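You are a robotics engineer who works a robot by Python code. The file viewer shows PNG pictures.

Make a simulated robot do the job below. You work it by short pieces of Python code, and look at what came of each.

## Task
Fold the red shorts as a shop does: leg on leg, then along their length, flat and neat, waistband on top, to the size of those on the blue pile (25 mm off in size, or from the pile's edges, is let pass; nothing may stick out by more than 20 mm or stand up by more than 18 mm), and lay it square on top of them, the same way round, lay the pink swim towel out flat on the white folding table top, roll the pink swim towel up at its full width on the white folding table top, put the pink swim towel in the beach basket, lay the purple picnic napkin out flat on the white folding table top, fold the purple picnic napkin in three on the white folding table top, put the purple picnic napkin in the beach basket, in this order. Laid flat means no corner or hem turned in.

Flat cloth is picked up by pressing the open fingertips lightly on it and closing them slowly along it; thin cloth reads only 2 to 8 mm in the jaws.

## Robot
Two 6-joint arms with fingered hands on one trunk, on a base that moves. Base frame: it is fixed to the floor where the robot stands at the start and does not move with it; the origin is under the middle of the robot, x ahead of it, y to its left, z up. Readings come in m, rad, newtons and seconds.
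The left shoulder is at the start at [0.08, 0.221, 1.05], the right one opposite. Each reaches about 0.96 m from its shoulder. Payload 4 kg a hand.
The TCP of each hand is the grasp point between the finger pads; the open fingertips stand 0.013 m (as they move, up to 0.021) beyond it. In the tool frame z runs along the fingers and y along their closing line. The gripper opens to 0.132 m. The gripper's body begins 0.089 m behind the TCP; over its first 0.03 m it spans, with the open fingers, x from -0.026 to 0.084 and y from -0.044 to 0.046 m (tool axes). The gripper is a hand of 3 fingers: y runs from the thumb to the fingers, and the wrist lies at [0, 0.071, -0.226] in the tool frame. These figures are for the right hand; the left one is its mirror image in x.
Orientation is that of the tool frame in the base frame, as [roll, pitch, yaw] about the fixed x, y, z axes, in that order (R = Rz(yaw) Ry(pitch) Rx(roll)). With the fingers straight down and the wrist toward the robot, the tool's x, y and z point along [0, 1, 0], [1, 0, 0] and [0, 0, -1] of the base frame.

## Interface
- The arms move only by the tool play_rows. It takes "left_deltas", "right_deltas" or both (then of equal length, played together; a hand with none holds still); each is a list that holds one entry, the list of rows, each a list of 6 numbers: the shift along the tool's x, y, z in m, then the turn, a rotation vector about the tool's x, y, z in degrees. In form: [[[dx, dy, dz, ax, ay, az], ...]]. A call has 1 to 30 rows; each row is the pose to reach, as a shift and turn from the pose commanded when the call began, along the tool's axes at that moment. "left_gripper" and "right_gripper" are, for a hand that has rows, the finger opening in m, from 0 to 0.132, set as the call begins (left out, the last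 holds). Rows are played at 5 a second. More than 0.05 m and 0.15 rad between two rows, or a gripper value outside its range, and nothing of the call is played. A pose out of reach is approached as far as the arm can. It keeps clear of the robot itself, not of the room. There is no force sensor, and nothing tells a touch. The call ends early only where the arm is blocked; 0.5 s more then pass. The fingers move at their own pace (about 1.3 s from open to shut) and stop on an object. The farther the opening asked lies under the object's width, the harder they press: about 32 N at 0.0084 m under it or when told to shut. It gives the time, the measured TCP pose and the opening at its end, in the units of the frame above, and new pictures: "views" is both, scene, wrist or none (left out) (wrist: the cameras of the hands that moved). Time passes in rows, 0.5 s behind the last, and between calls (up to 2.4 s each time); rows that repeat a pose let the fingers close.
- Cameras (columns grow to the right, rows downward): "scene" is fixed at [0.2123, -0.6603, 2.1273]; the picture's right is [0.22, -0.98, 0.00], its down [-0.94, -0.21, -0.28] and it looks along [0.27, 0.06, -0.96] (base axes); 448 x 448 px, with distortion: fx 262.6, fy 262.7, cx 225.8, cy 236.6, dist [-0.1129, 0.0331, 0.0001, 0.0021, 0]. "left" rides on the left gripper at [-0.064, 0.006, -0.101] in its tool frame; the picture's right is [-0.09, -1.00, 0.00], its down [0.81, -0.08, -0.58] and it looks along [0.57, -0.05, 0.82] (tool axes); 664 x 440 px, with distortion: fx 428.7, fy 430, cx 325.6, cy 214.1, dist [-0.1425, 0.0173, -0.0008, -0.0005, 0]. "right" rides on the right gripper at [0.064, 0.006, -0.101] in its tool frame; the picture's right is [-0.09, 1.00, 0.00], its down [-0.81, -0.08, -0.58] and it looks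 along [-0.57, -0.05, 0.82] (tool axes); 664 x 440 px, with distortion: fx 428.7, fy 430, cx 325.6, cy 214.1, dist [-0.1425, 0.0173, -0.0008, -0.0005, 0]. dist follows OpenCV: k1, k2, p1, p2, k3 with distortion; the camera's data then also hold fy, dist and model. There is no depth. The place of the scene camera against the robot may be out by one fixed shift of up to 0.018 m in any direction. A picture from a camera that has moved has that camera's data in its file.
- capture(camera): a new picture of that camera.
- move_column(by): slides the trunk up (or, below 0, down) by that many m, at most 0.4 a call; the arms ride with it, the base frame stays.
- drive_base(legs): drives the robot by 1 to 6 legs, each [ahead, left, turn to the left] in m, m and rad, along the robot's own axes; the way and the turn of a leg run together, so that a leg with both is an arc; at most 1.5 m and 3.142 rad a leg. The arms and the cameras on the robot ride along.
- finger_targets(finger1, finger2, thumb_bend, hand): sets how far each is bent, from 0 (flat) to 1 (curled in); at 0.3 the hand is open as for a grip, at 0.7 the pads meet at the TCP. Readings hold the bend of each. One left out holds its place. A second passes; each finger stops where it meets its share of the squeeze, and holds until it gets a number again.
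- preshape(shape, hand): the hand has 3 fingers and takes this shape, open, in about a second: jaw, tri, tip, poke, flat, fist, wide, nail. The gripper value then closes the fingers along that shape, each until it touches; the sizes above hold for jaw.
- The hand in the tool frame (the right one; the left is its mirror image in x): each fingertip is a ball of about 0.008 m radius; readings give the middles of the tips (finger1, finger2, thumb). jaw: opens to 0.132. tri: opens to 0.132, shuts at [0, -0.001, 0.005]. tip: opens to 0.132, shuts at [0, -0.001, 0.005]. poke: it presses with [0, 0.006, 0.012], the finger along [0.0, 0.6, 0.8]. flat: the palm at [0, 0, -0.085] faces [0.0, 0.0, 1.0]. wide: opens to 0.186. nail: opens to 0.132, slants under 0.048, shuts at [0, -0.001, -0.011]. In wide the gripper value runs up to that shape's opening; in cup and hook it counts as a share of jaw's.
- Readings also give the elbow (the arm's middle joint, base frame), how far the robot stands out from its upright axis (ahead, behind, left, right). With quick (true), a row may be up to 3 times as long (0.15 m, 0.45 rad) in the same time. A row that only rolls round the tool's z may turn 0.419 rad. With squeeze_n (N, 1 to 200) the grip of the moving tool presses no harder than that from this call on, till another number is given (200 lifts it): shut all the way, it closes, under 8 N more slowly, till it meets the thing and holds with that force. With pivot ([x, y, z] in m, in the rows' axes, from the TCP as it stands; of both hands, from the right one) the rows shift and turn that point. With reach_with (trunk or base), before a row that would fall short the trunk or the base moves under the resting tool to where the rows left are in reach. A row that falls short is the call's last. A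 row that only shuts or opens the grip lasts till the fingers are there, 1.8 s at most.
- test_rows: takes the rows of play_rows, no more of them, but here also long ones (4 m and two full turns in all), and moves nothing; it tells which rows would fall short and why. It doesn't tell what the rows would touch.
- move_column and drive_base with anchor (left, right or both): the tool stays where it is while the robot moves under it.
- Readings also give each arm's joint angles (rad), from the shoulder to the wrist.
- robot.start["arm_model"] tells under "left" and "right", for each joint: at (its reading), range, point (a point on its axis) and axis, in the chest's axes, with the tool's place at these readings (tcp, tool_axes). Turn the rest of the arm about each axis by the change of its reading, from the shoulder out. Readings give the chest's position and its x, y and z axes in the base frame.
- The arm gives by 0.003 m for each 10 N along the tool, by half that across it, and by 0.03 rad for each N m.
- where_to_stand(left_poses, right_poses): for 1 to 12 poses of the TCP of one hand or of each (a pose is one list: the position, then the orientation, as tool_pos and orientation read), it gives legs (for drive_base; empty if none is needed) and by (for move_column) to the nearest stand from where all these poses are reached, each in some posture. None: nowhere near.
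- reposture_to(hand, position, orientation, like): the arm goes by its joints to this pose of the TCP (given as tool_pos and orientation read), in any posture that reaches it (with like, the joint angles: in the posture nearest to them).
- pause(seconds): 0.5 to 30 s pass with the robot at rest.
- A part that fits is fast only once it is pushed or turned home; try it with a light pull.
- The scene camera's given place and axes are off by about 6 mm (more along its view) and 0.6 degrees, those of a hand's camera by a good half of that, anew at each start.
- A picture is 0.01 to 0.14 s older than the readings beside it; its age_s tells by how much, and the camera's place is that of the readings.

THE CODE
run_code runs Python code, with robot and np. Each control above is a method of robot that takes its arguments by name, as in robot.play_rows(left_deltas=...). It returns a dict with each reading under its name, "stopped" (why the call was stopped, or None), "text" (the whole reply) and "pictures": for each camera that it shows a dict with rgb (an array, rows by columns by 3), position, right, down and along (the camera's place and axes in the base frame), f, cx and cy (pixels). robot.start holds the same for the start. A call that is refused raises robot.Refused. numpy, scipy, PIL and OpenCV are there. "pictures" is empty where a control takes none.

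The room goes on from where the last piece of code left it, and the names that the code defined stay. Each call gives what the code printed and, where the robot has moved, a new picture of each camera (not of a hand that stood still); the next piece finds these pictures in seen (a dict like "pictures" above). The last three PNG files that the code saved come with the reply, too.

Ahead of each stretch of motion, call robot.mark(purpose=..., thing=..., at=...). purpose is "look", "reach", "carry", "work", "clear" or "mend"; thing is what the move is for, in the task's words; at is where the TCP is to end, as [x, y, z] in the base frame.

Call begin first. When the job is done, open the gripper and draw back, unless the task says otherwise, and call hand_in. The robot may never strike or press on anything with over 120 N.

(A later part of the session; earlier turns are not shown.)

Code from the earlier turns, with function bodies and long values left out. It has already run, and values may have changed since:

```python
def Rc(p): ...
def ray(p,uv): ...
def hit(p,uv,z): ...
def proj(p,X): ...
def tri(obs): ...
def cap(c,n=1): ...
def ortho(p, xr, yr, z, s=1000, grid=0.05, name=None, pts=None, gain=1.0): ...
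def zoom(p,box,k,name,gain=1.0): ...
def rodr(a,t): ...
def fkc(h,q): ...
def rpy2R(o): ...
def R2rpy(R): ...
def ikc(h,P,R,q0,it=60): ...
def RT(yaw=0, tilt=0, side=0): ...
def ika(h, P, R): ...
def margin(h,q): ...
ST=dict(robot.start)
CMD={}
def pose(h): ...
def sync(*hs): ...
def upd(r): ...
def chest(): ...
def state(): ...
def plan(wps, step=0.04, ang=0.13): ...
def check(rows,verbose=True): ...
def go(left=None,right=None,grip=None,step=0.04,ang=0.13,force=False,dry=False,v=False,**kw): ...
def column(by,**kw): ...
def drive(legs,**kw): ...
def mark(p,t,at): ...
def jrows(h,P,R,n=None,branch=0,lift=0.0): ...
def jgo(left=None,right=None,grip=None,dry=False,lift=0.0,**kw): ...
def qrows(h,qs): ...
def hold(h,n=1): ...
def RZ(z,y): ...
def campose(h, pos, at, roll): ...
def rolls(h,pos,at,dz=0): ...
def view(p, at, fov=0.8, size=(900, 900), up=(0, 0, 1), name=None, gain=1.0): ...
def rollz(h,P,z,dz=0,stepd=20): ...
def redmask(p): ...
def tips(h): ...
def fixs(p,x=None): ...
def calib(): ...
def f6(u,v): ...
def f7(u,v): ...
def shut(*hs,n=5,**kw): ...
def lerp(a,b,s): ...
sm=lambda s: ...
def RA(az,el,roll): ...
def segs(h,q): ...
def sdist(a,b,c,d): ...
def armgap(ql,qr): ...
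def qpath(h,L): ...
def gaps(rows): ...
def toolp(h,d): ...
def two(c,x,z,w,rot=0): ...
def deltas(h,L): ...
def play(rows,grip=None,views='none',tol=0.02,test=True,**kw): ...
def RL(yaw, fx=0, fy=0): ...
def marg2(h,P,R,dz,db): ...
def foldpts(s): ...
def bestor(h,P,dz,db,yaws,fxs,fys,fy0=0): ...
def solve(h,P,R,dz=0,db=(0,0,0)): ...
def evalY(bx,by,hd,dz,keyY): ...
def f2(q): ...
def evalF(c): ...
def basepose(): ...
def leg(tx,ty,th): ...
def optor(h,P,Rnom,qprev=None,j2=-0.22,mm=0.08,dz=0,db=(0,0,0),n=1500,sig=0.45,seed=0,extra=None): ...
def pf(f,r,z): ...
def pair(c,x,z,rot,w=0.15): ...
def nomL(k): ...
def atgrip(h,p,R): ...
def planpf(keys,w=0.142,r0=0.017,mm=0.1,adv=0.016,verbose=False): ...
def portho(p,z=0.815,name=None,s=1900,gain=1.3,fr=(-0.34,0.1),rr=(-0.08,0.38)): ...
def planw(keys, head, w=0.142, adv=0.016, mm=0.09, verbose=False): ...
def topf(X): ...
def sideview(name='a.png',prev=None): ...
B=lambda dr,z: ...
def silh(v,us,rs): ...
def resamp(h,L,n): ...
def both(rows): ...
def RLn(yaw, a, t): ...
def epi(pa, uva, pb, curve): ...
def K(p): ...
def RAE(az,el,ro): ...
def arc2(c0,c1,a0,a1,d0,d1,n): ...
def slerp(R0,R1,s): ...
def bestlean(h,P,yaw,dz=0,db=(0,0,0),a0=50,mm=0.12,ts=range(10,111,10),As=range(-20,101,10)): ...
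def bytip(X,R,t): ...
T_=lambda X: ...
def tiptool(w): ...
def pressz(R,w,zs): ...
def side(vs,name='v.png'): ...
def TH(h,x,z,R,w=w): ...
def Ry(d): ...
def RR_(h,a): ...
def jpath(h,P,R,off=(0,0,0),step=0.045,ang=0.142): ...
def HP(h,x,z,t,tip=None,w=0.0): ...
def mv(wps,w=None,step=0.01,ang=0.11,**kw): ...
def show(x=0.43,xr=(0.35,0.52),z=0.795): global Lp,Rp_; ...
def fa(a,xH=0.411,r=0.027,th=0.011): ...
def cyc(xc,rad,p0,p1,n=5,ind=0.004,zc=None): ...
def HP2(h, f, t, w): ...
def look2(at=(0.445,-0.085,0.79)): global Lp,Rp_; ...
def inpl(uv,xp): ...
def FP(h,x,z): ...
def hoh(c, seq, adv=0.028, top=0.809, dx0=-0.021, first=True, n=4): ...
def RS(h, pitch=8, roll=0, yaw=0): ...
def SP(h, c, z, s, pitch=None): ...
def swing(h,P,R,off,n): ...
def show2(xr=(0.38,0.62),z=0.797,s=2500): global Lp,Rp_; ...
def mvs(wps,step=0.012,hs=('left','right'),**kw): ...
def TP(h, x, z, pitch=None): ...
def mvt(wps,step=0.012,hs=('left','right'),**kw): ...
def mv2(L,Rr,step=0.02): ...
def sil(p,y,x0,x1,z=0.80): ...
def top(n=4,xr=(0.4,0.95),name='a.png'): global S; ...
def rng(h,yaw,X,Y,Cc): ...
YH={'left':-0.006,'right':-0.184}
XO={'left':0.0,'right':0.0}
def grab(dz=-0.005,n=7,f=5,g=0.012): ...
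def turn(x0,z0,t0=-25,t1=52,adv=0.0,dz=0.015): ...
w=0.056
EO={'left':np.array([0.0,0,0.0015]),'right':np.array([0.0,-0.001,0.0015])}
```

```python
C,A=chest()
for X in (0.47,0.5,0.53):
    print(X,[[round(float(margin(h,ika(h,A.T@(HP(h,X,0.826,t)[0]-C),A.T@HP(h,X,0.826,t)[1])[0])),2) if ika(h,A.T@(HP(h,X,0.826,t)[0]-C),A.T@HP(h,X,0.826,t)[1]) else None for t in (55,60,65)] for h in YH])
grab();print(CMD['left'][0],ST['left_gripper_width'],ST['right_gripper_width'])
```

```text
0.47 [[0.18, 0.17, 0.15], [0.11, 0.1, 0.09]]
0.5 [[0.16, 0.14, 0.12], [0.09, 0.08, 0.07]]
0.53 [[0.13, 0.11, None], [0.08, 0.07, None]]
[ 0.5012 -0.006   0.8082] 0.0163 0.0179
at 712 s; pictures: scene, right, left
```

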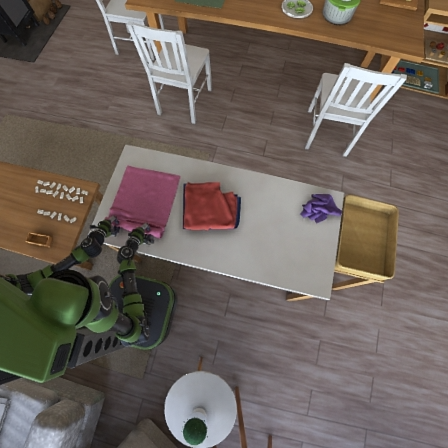

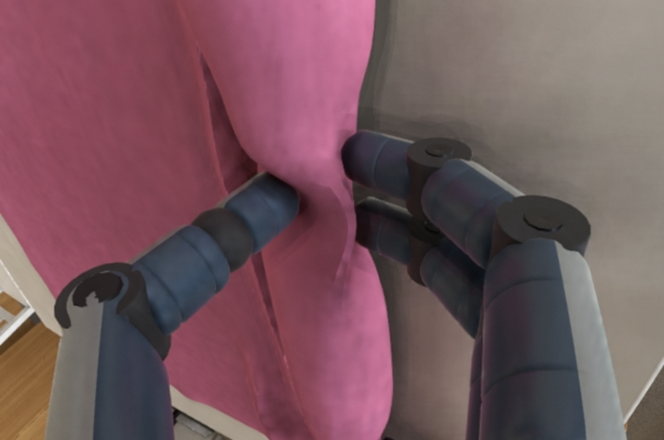

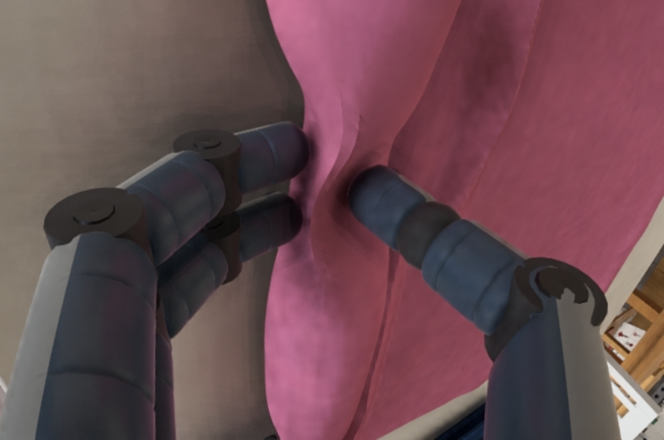

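```python
def turn(x0,z0,t0=-28,t1=62,adv=0.0,dz=0.017,n=11):
    wp=[]
    for s in np.linspace(0,1,n+1)[1:]:
        t=t0+(t1-t0)*s
        wp.append((x0+adv*min(1,s*1.3)+0.014*(np.sin(np.radians(t))-np.sin(np.radians(t0))),z0+dz*min(1,s*2.2),t))
    mv(wp,step=0.03,ang=0.149)
turn(0.5012,0.8097,adv=-0.028)
print(tips('left').round(3).tolist(),tips('right').round(3).tolist())
top(name='b.png',n=2)
f=tips('left')[:2].mean(0)
mv([(f[0],0.84,54,'fingers',w),(f[0]+0.004,0.834,37.5,'fingers',w),(f[0]+0.014,0.83,21,'fingers',w),(f[0]+0.034,0.828,4.5,'fingers',w)],w=w,step=0.011,ang=0.146)
show(xr=(0.42,0.59),z=0.805);top(name='c.png',n=2)
```

```text
[[0.481, 0.007, 0.835], [0.481, -0.018, 0.836], [0.495, -0.004, 0.813]] [[0.481, -0.197, 0.833], [0.483, -0.173, 0.835], [0.496, -0.185, 0.81]]
[[0.515, 0.006, 0.829], [0.515, -0.017, 0.83], [0.589, -0.006, 0.825]] [[0.515, -0.195, 0.829], [0.515, -0.171, 0.83], [0.586, -0.185, 0.826]]
at 719 s; pictures: scene, right, left, b.png, a.png, c.png
```

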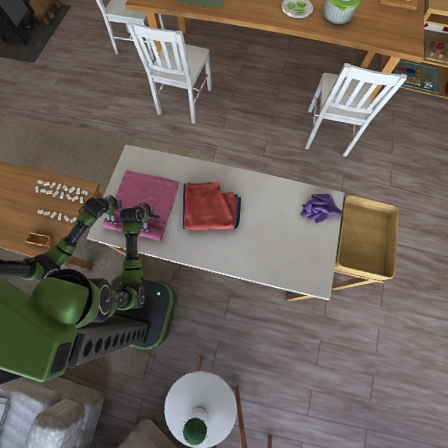

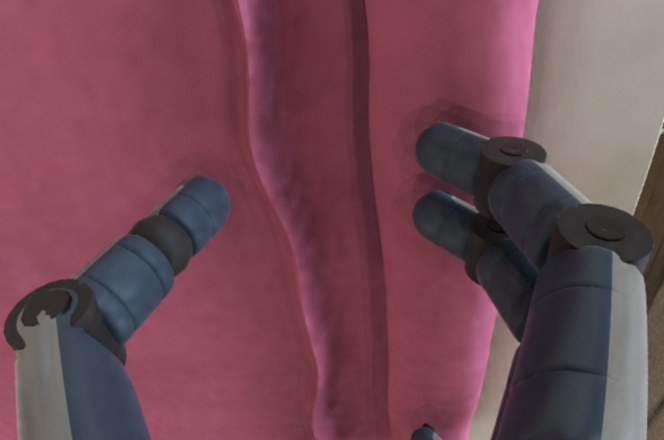

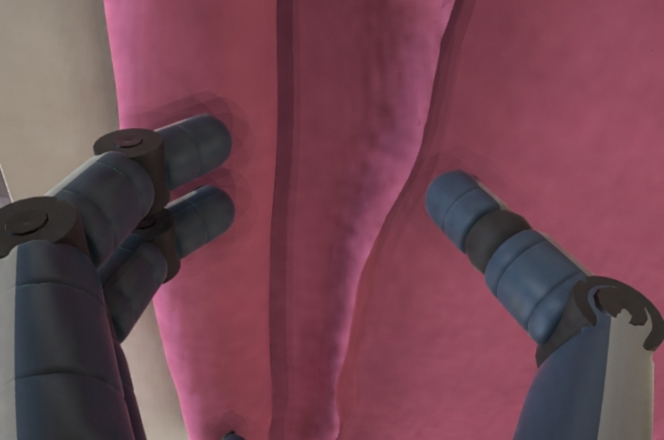

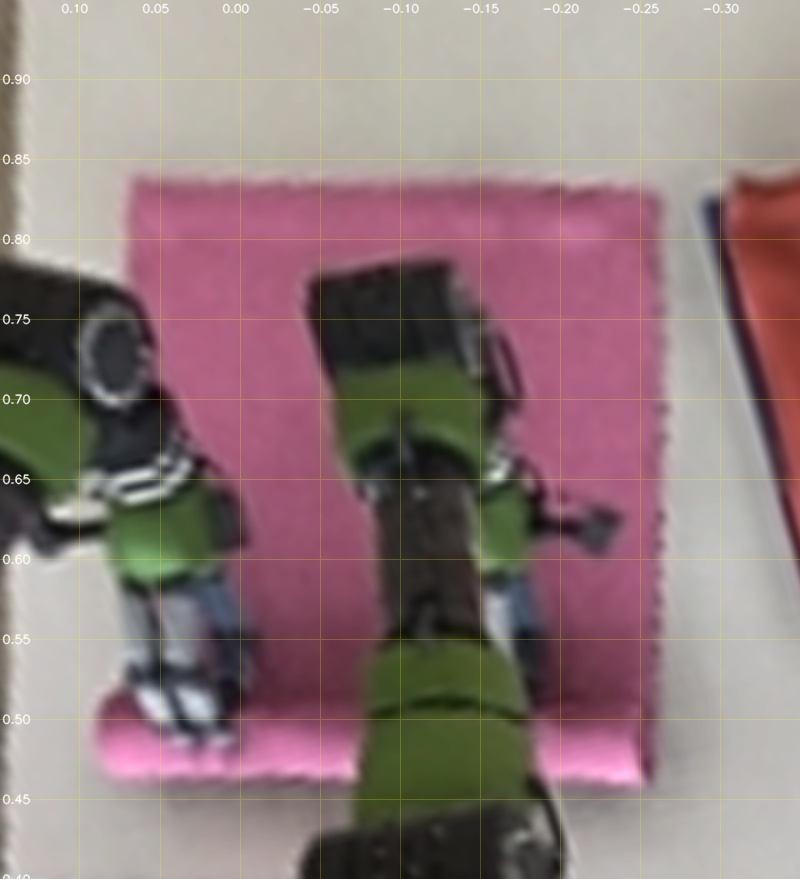

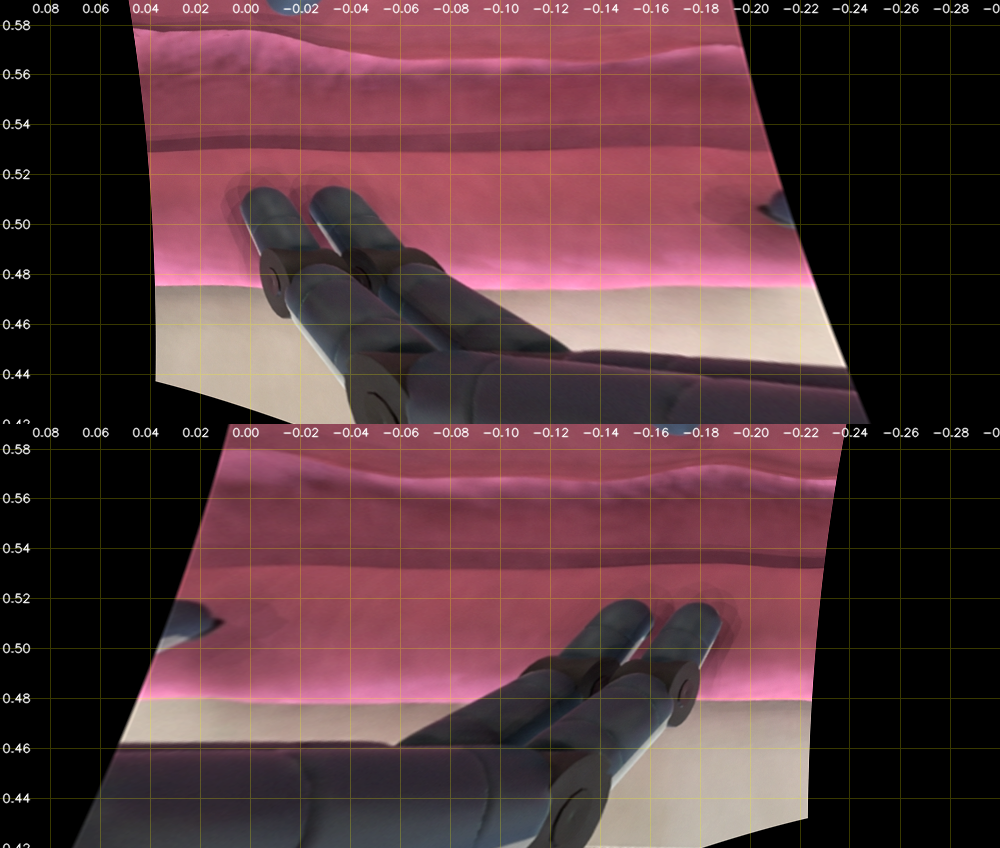

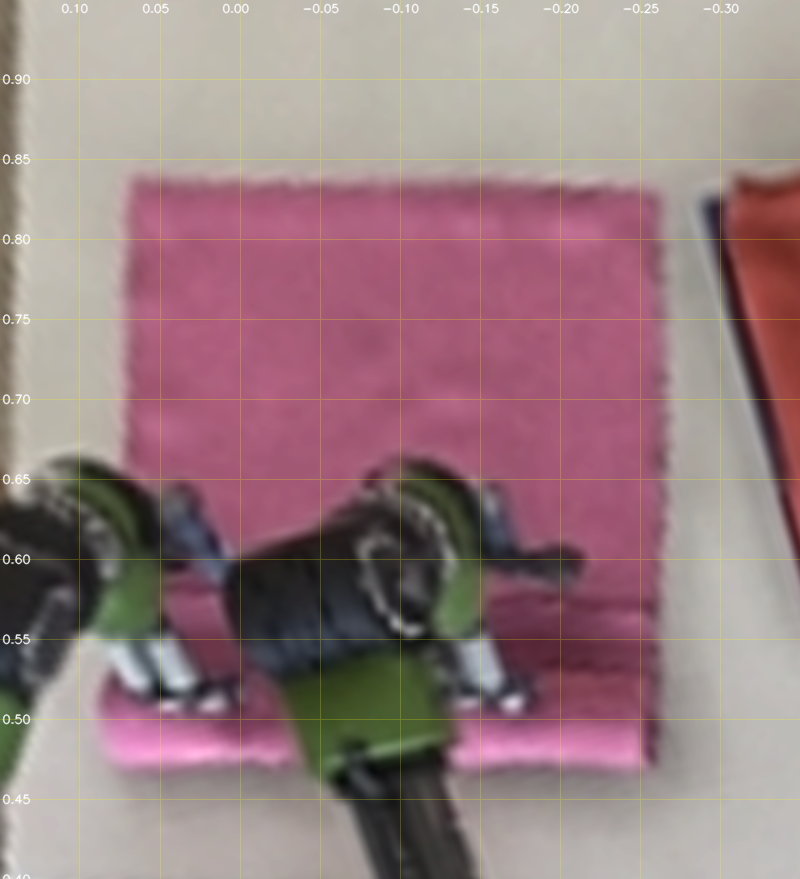

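```python
def regrip(xr,t0=-45,zt=0.84):
    f=tips('left')[:2].mean(0);t=np.degrees(np.arctan2(-CMD['left'][1][0,2],-CMD['left'][1][2,2]))
    L=[(f[0]-0.006,zt),(xr+0.004,zt-0.004),(xr-0.011,0.815),(xr-0.012,0.797),(xr-0.005,0.7912)]
    T_=np.interp([0.15,0.42,0.7,0.9,1],[0,1],[t,t0])
    mv([(a,b,c,'fingers',w) for (a,b),c in zip(L,T_)],w=w,step=0.025,ang=0.149)
def grab(dx=-0.003,dz=-0.010,n=6,f=5,g=0.012):
    rows={h:[(CMD[h][0]+np.array([dx,0,dz])*min(1,max(0,(k-0.5)/3.5)),CMD[h][1]) for k in range(n)] for h in ('left','right')}
    play(rows,{'left':g,'right':g},squeeze_n=f)
    print('grip',CMD['left'][0].round(3),ST['left_gripper_width'],ST['right_gripper_width'],tips('left').round(3).tolist())
w=0.058
regrip(0.476);grab()
show(xr=(0.42,0.59),z=0.805)
```

```text
grip [ 0.489 -0.006  0.811] 0.0108 0.0085 [[0.485, 0.007, 0.801], [0.484, -0.018, 0.801], [0.499, -0.005, 0.82]]
[[0.485, 0.007, 0.801], [0.484, -0.018, 0.801], [0.499, -0.005, 0.82]] [[0.485, -0.196, 0.8], [0.484, -0.172, 0.799], [0.5, -0.185, 0.816]]
at 724 s; pictures: scene, right, left, a.png
```

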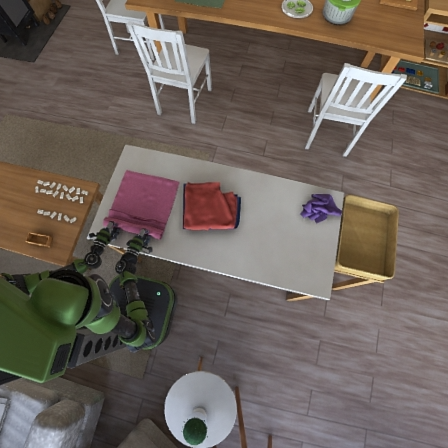

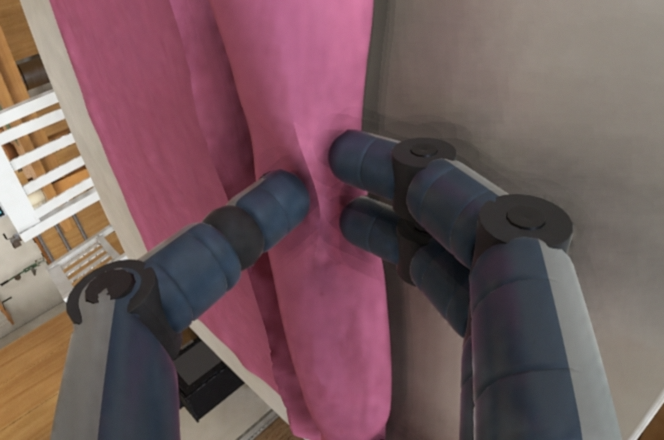

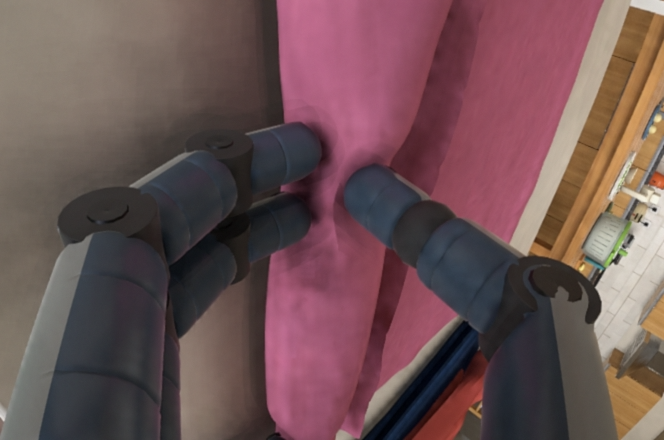

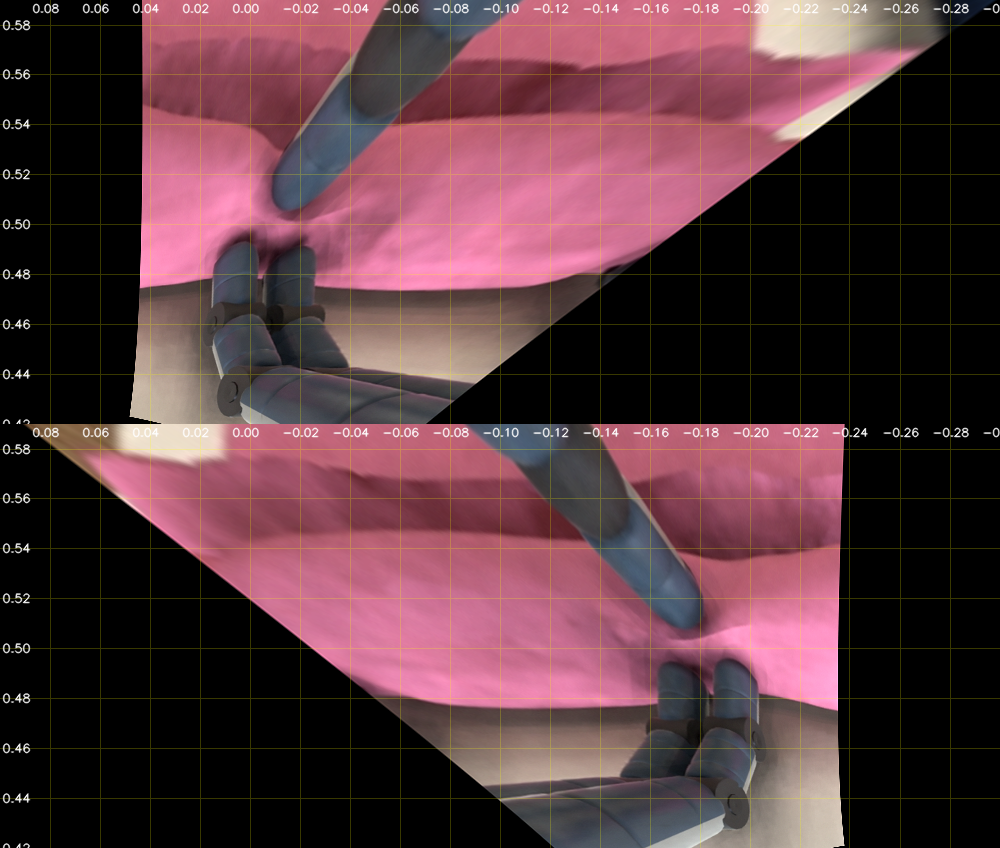

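```python
def turn(t0,t1,adv,dz,r,n=12):
    P=CMD['left'][0]+EO['left'];c=np.array([P[0]-XO['left']-r*np.sin(np.radians(t0)),P[2]-r*np.cos(np.radians(t0))]);wp=[]
    for s in np.linspace(0,1,n+1)[1:]:
        t=t0+(t1-t0)*s;a=np.radians(t)
        wp.append((c[0]+adv*s+r*np.sin(a),c[1]+dz*s+r*np.cos(a),t))
    mv(wp,step=0.03,ang=0.1495)
    print('turned',tips('left').round(3).tolist(),ST['left_gripper_width'],ST['right_gripper_width'])
turn(-45,55,0.0,0.016,0.018)
top(n=2)
```

```text
turned [[0.505, 0.007, 0.834], [0.505, -0.018, 0.833], [0.523, -0.005, 0.81]] 0.0131 0.0112
at 728 s; pictures: scene, right, left, a.png
```

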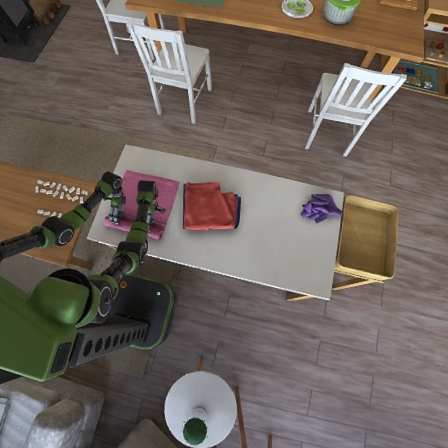

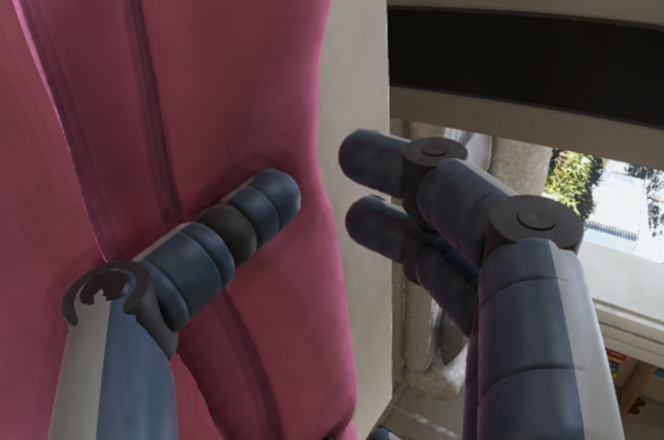

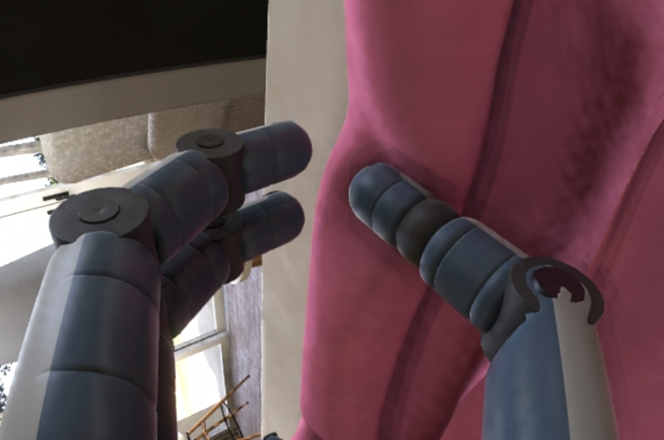

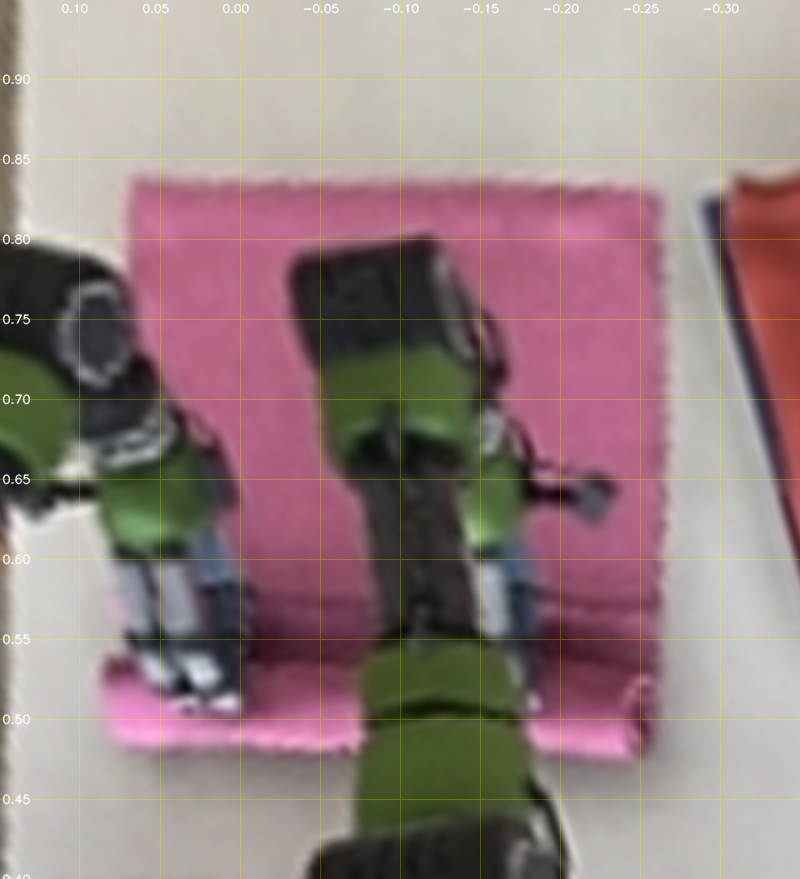

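```python
mark('mend','pink swim towel',[0.50,-0.184,0.807])
mv([(0.51,0.85,40,'fingers',0.012)],step=0.02,ang=0.149)
regrip(0.478,t0=-28,zt=0.846)
show(xr=(0.42,0.59),z=0.805)
```

```text
[[0.472, 0.006, 0.792], [0.471, -0.017, 0.792], [0.538, -0.006, 0.828]] [[0.472, -0.195, 0.793], [0.474, -0.172, 0.794], [0.539, -0.186, 0.83]]
at 734 s; pictures: scene, right, left, a.png
```

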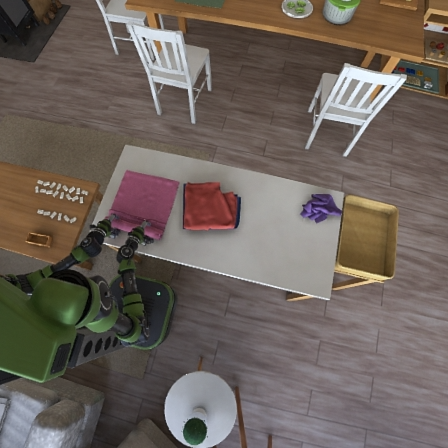

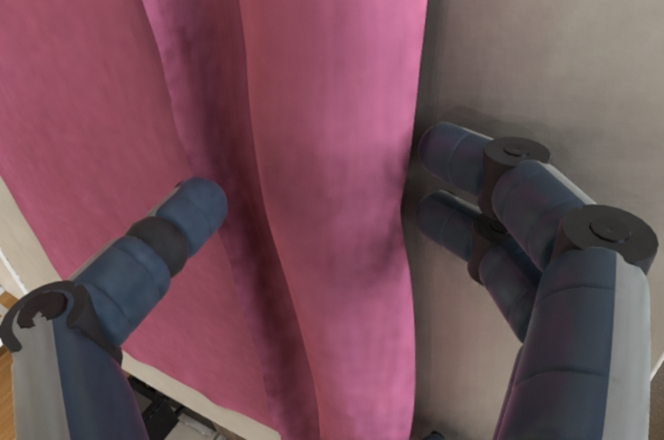

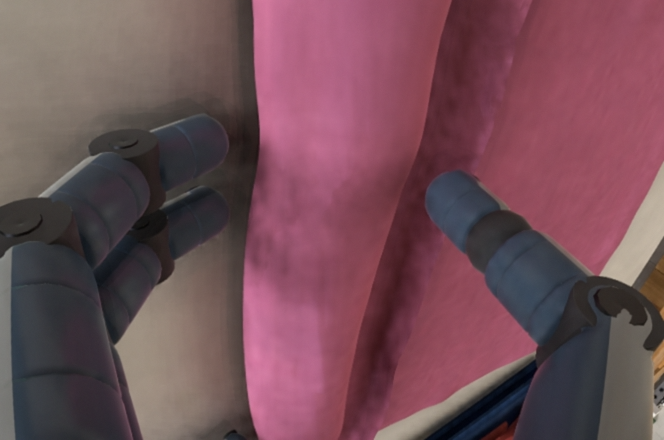

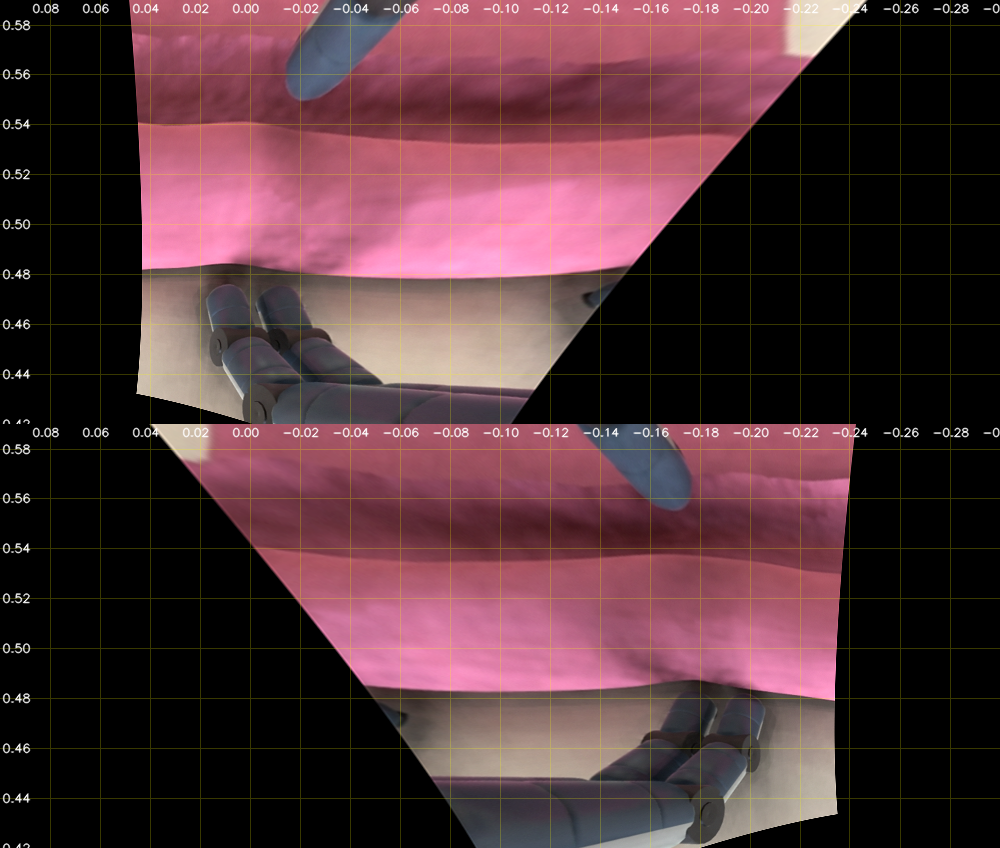

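```python
mark('work','pink swim towel',[0.50,-0.184,0.826])
def release(zt=0.825,fwd=0.045):
    f=tips('left')[:2].mean(0)
    mv([(f[0]+0.001,f[2]+0.001,52,'fingers',0.034),(f[0]+0.003,f[2]-0.001,35,'fingers',0.034)],w=0.034,step=0.011,ang=0.1495)
    mv([(f[0]+0.008,zt+0.002,18,'fingers',w),(f[0]+fwd,zt,-7,'fingers',w)],w=w,step=0.013,ang=0.1495)
grab(dx=0.008,dz=-0.006,g=0.0)
turn(-28,60,-0.024,0.018,0.008,n=11)
top(name='b.png',n=2)
release()
show(xr=(0.42,0.59),z=0.805);top(name='c.png',n=2)
```

```text
grip [ 0.51  -0.006  0.807] 0.0018 0.0015 [[0.501, 0.006, 0.797], [0.504, -0.017, 0.799], [0.526, -0.006, 0.811]]
turned [[0.485, 0.007, 0.832], [0.484, -0.017, 0.83], [0.499, -0.005, 0.812]] 0.0032 0.0015
[[0.528, 0.007, 0.828], [0.529, -0.019, 0.826], [0.602, -0.006, 0.836]] [[0.528, -0.194, 0.828], [0.53, -0.171, 0.828], [0.604, -0.185, 0.836]]
at 743 s; pictures: scene, right, left, b.png, a.png, c.png
```

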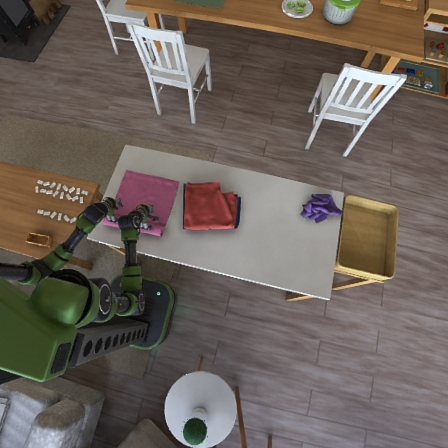

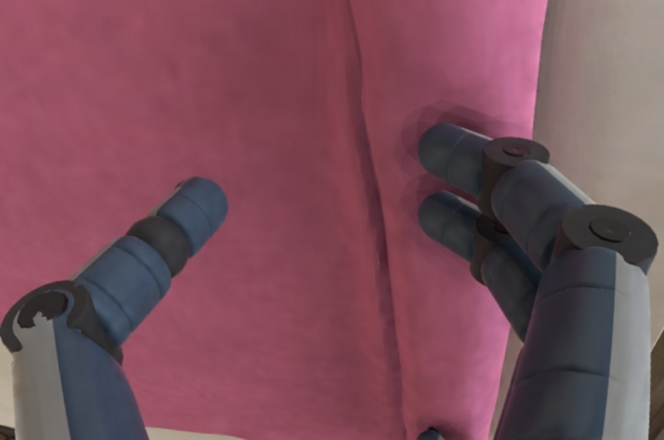

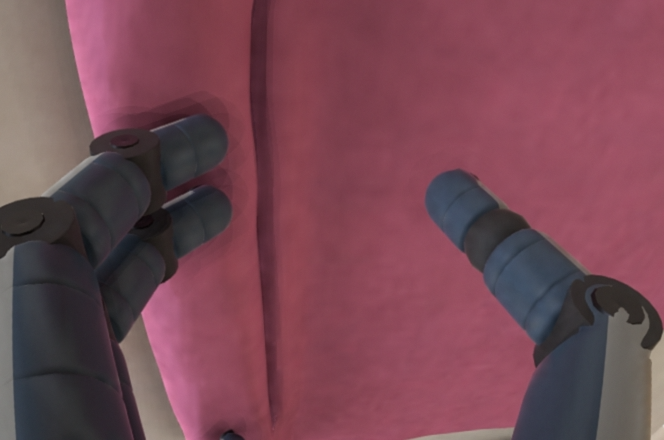

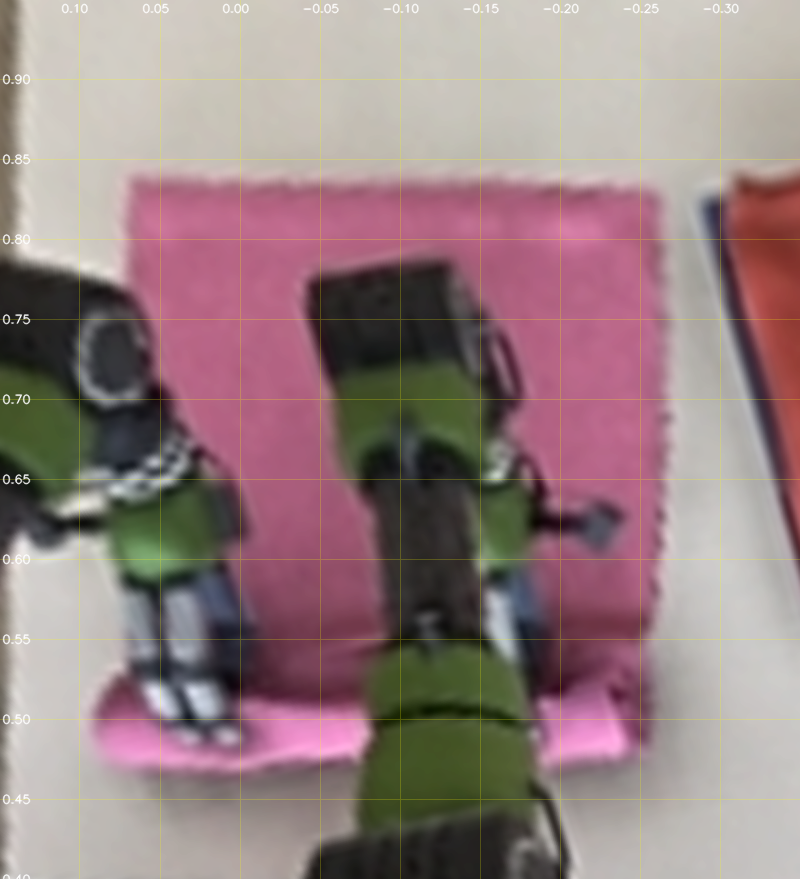

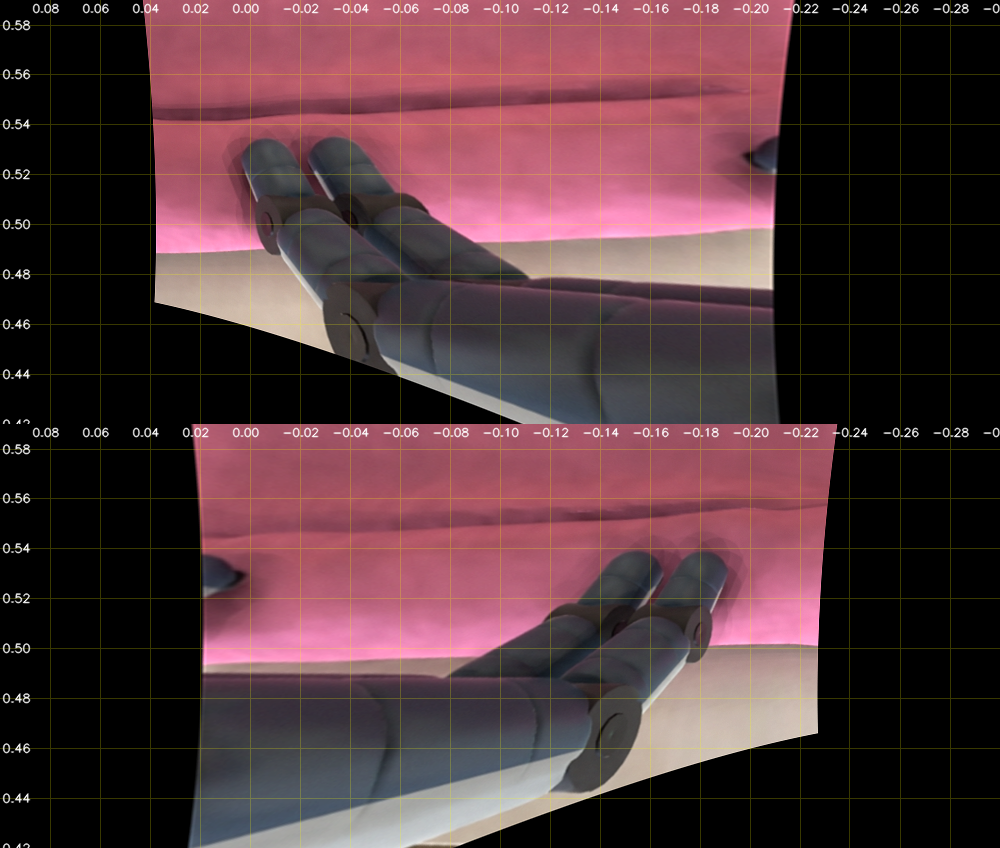

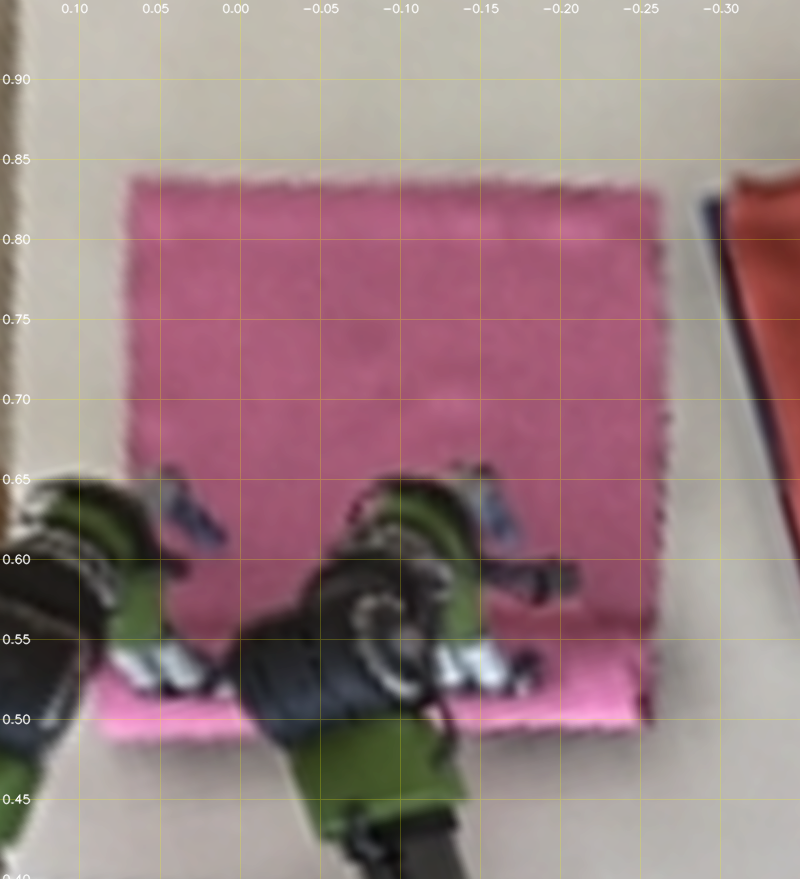

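```python
XO={'left':-0.005,'right':0.005}
regrip(0.488,t0=-28,zt=0.842)
show(xr=(0.42,0.59),z=0.805)
```

```text
[[0.477, 0.007, 0.794], [0.478, -0.018, 0.793], [0.543, -0.006, 0.828]] [[0.488, -0.194, 0.793], [0.489, -0.171, 0.793], [0.555, -0.184, 0.828]]
at 746 s; pictures: scene, right, left, a.png
```

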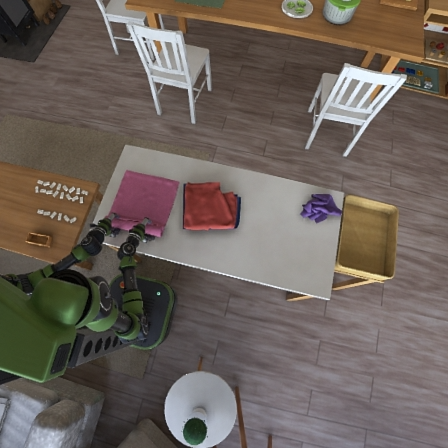

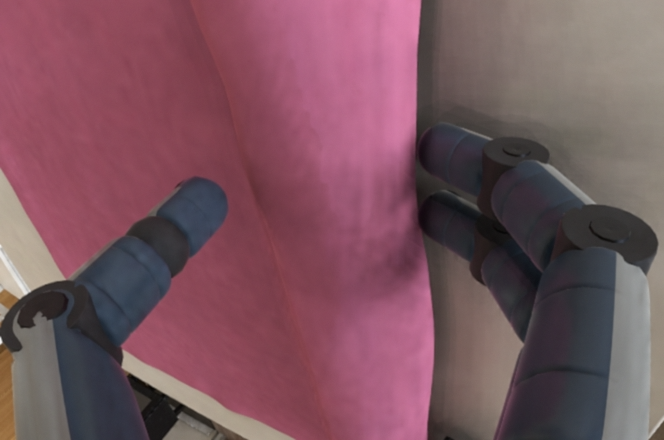

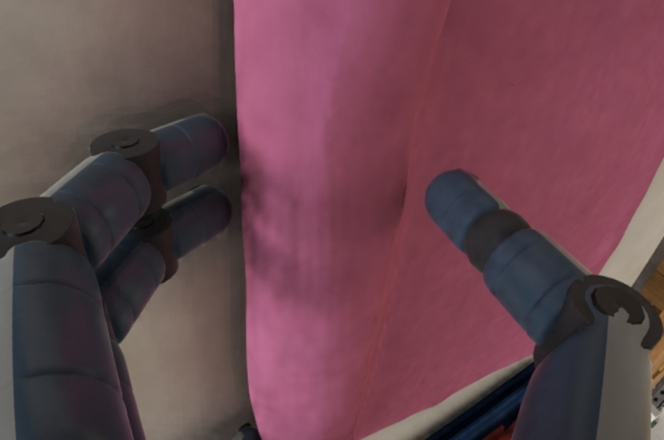

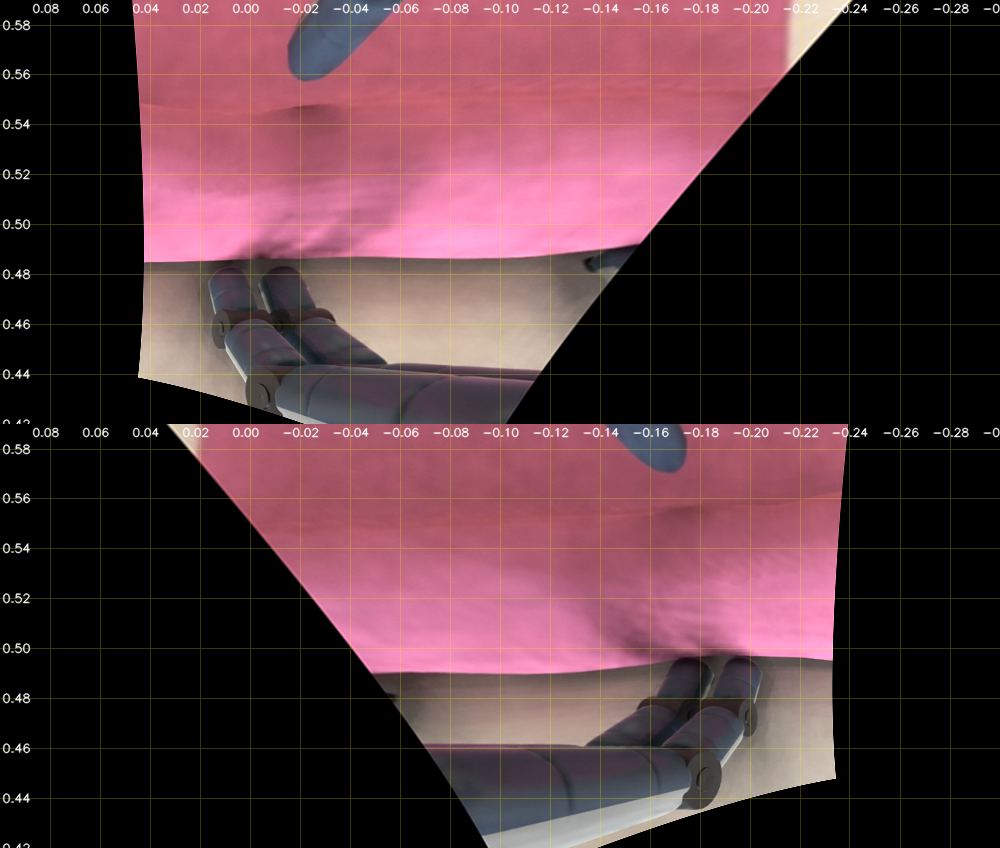

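```python
grab(dx=0.005,dz=-0.006,g=0.0)
XO={'left':-0.001,'right':0.001}
turn(-28,60,-0.027,0.019,0.008,n=11)
top(name='b.png',n=2)
release(zt=0.827)
show(xr=(0.42,0.59),z=0.805);top(name='c.png',n=2)
```

```text
grip [ 0.512 -0.006  0.807] 0.0079 0.0062 [[0.509, 0.007, 0.8], [0.506, -0.018, 0.8], [0.532, -0.004, 0.815]]
turned [[0.488, 0.006, 0.826], [0.487, -0.017, 0.829], [0.503, -0.006, 0.806]] 0.0071 0.0063
[[0.534, 0.007, 0.828], [0.531, -0.017, 0.828], [0.606, -0.005, 0.839]] [[0.532, -0.197, 0.828], [0.533, -0.173, 0.828], [0.608, -0.186, 0.838]]
at 757 s; pictures: scene, right, left, b.png, a.png, c.png
```

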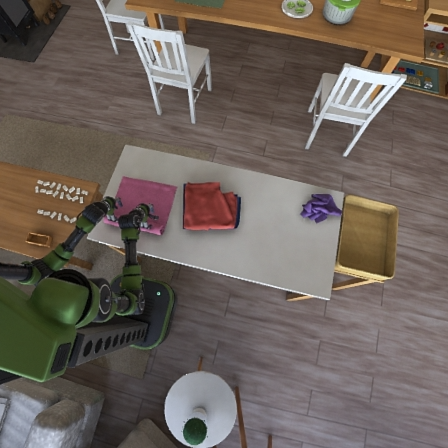

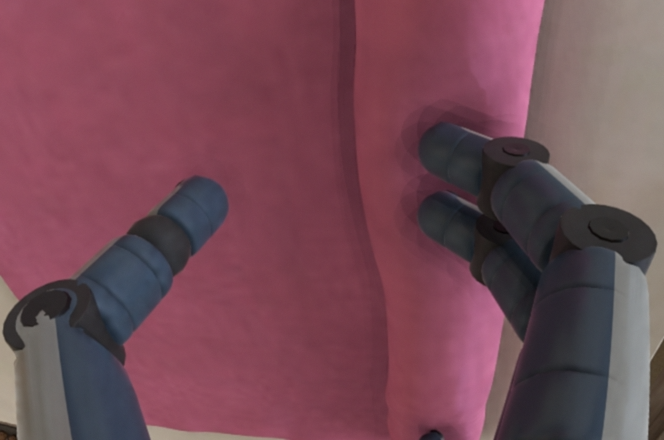

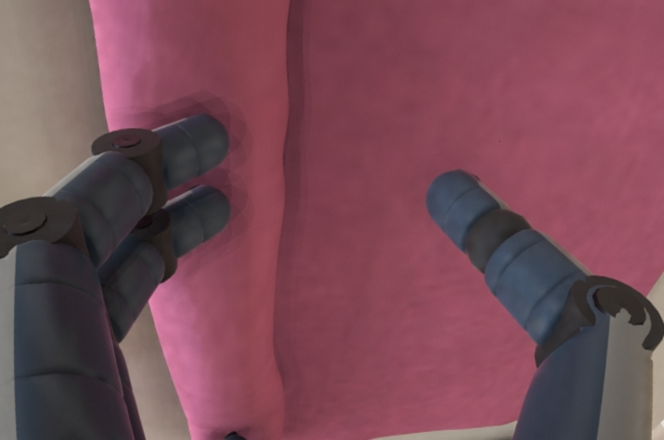

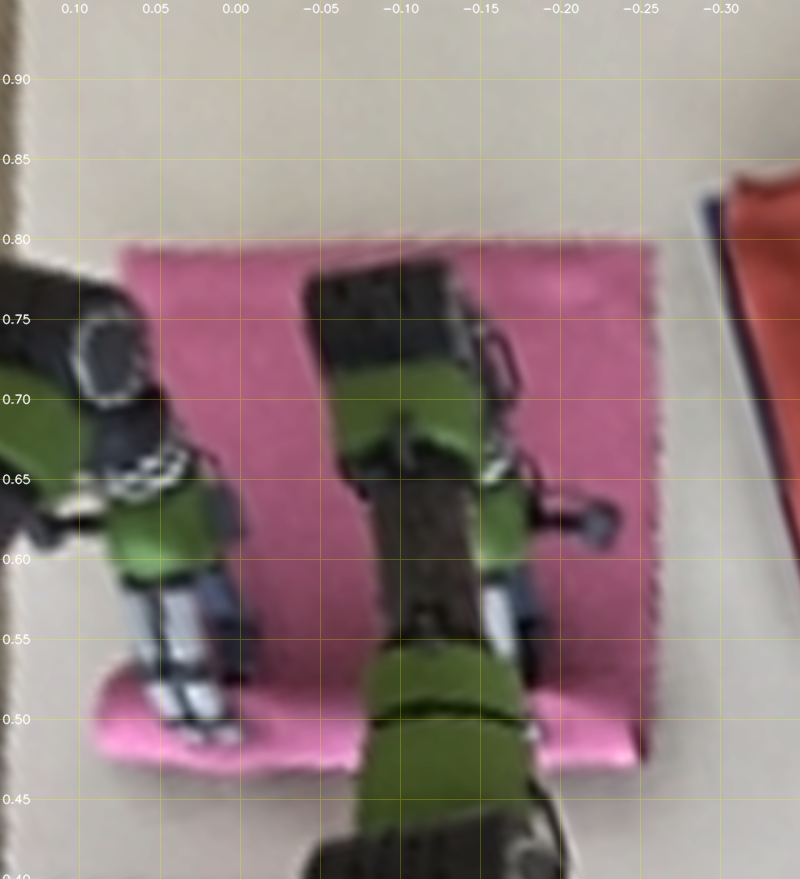

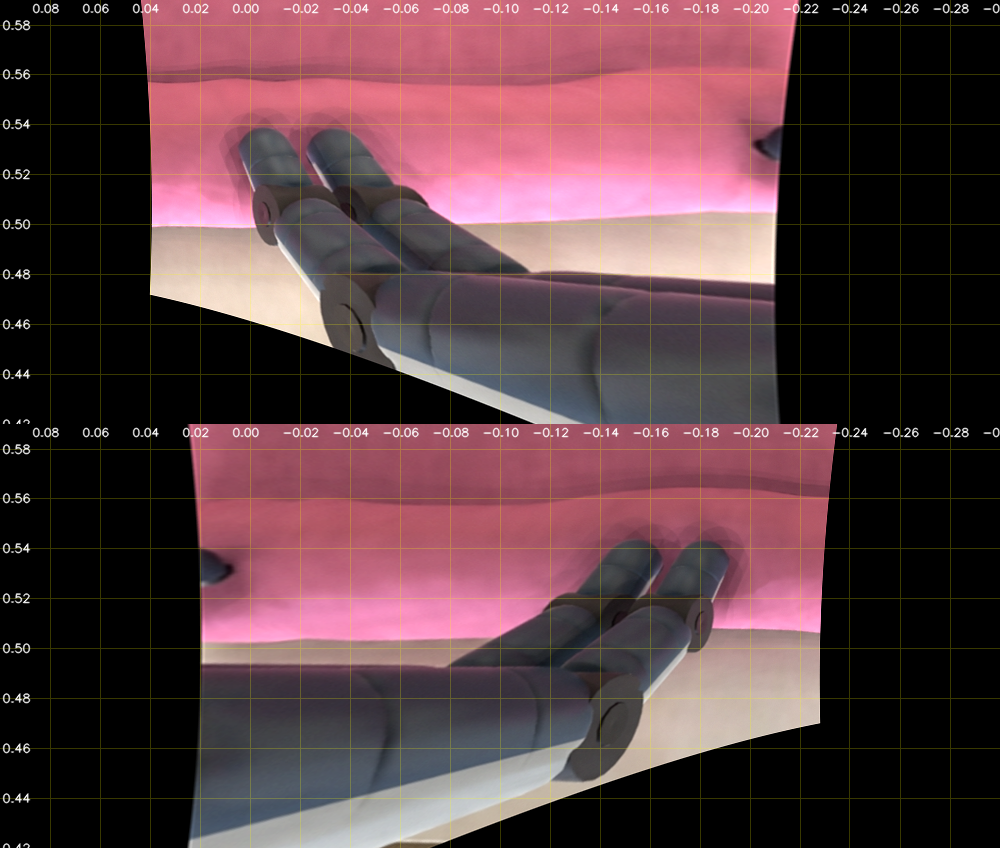

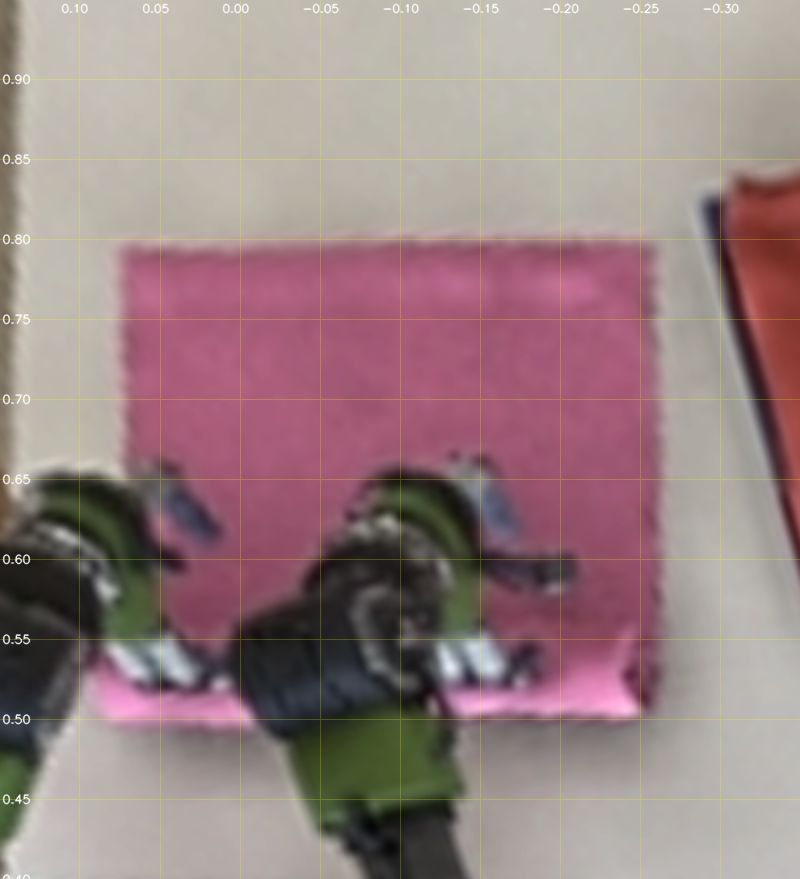

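```python
mv([(0.56,0.827,-10,'fingers',w)],step=0.012)
XO={'left':-0.003,'right':0.003};w=0.062
regrip(0.511,t0=-28,zt=0.846)
show(xr=(0.45,0.62),z=0.805)
```

```text
[[0.501, 0.007, 0.793], [0.502, -0.016, 0.792], [0.571, -0.005, 0.831]] [[0.507, -0.196, 0.792], [0.51, -0.172, 0.793], [0.577, -0.186, 0.83]]
at 760 s; pictures: scene, right, left, a.png
```

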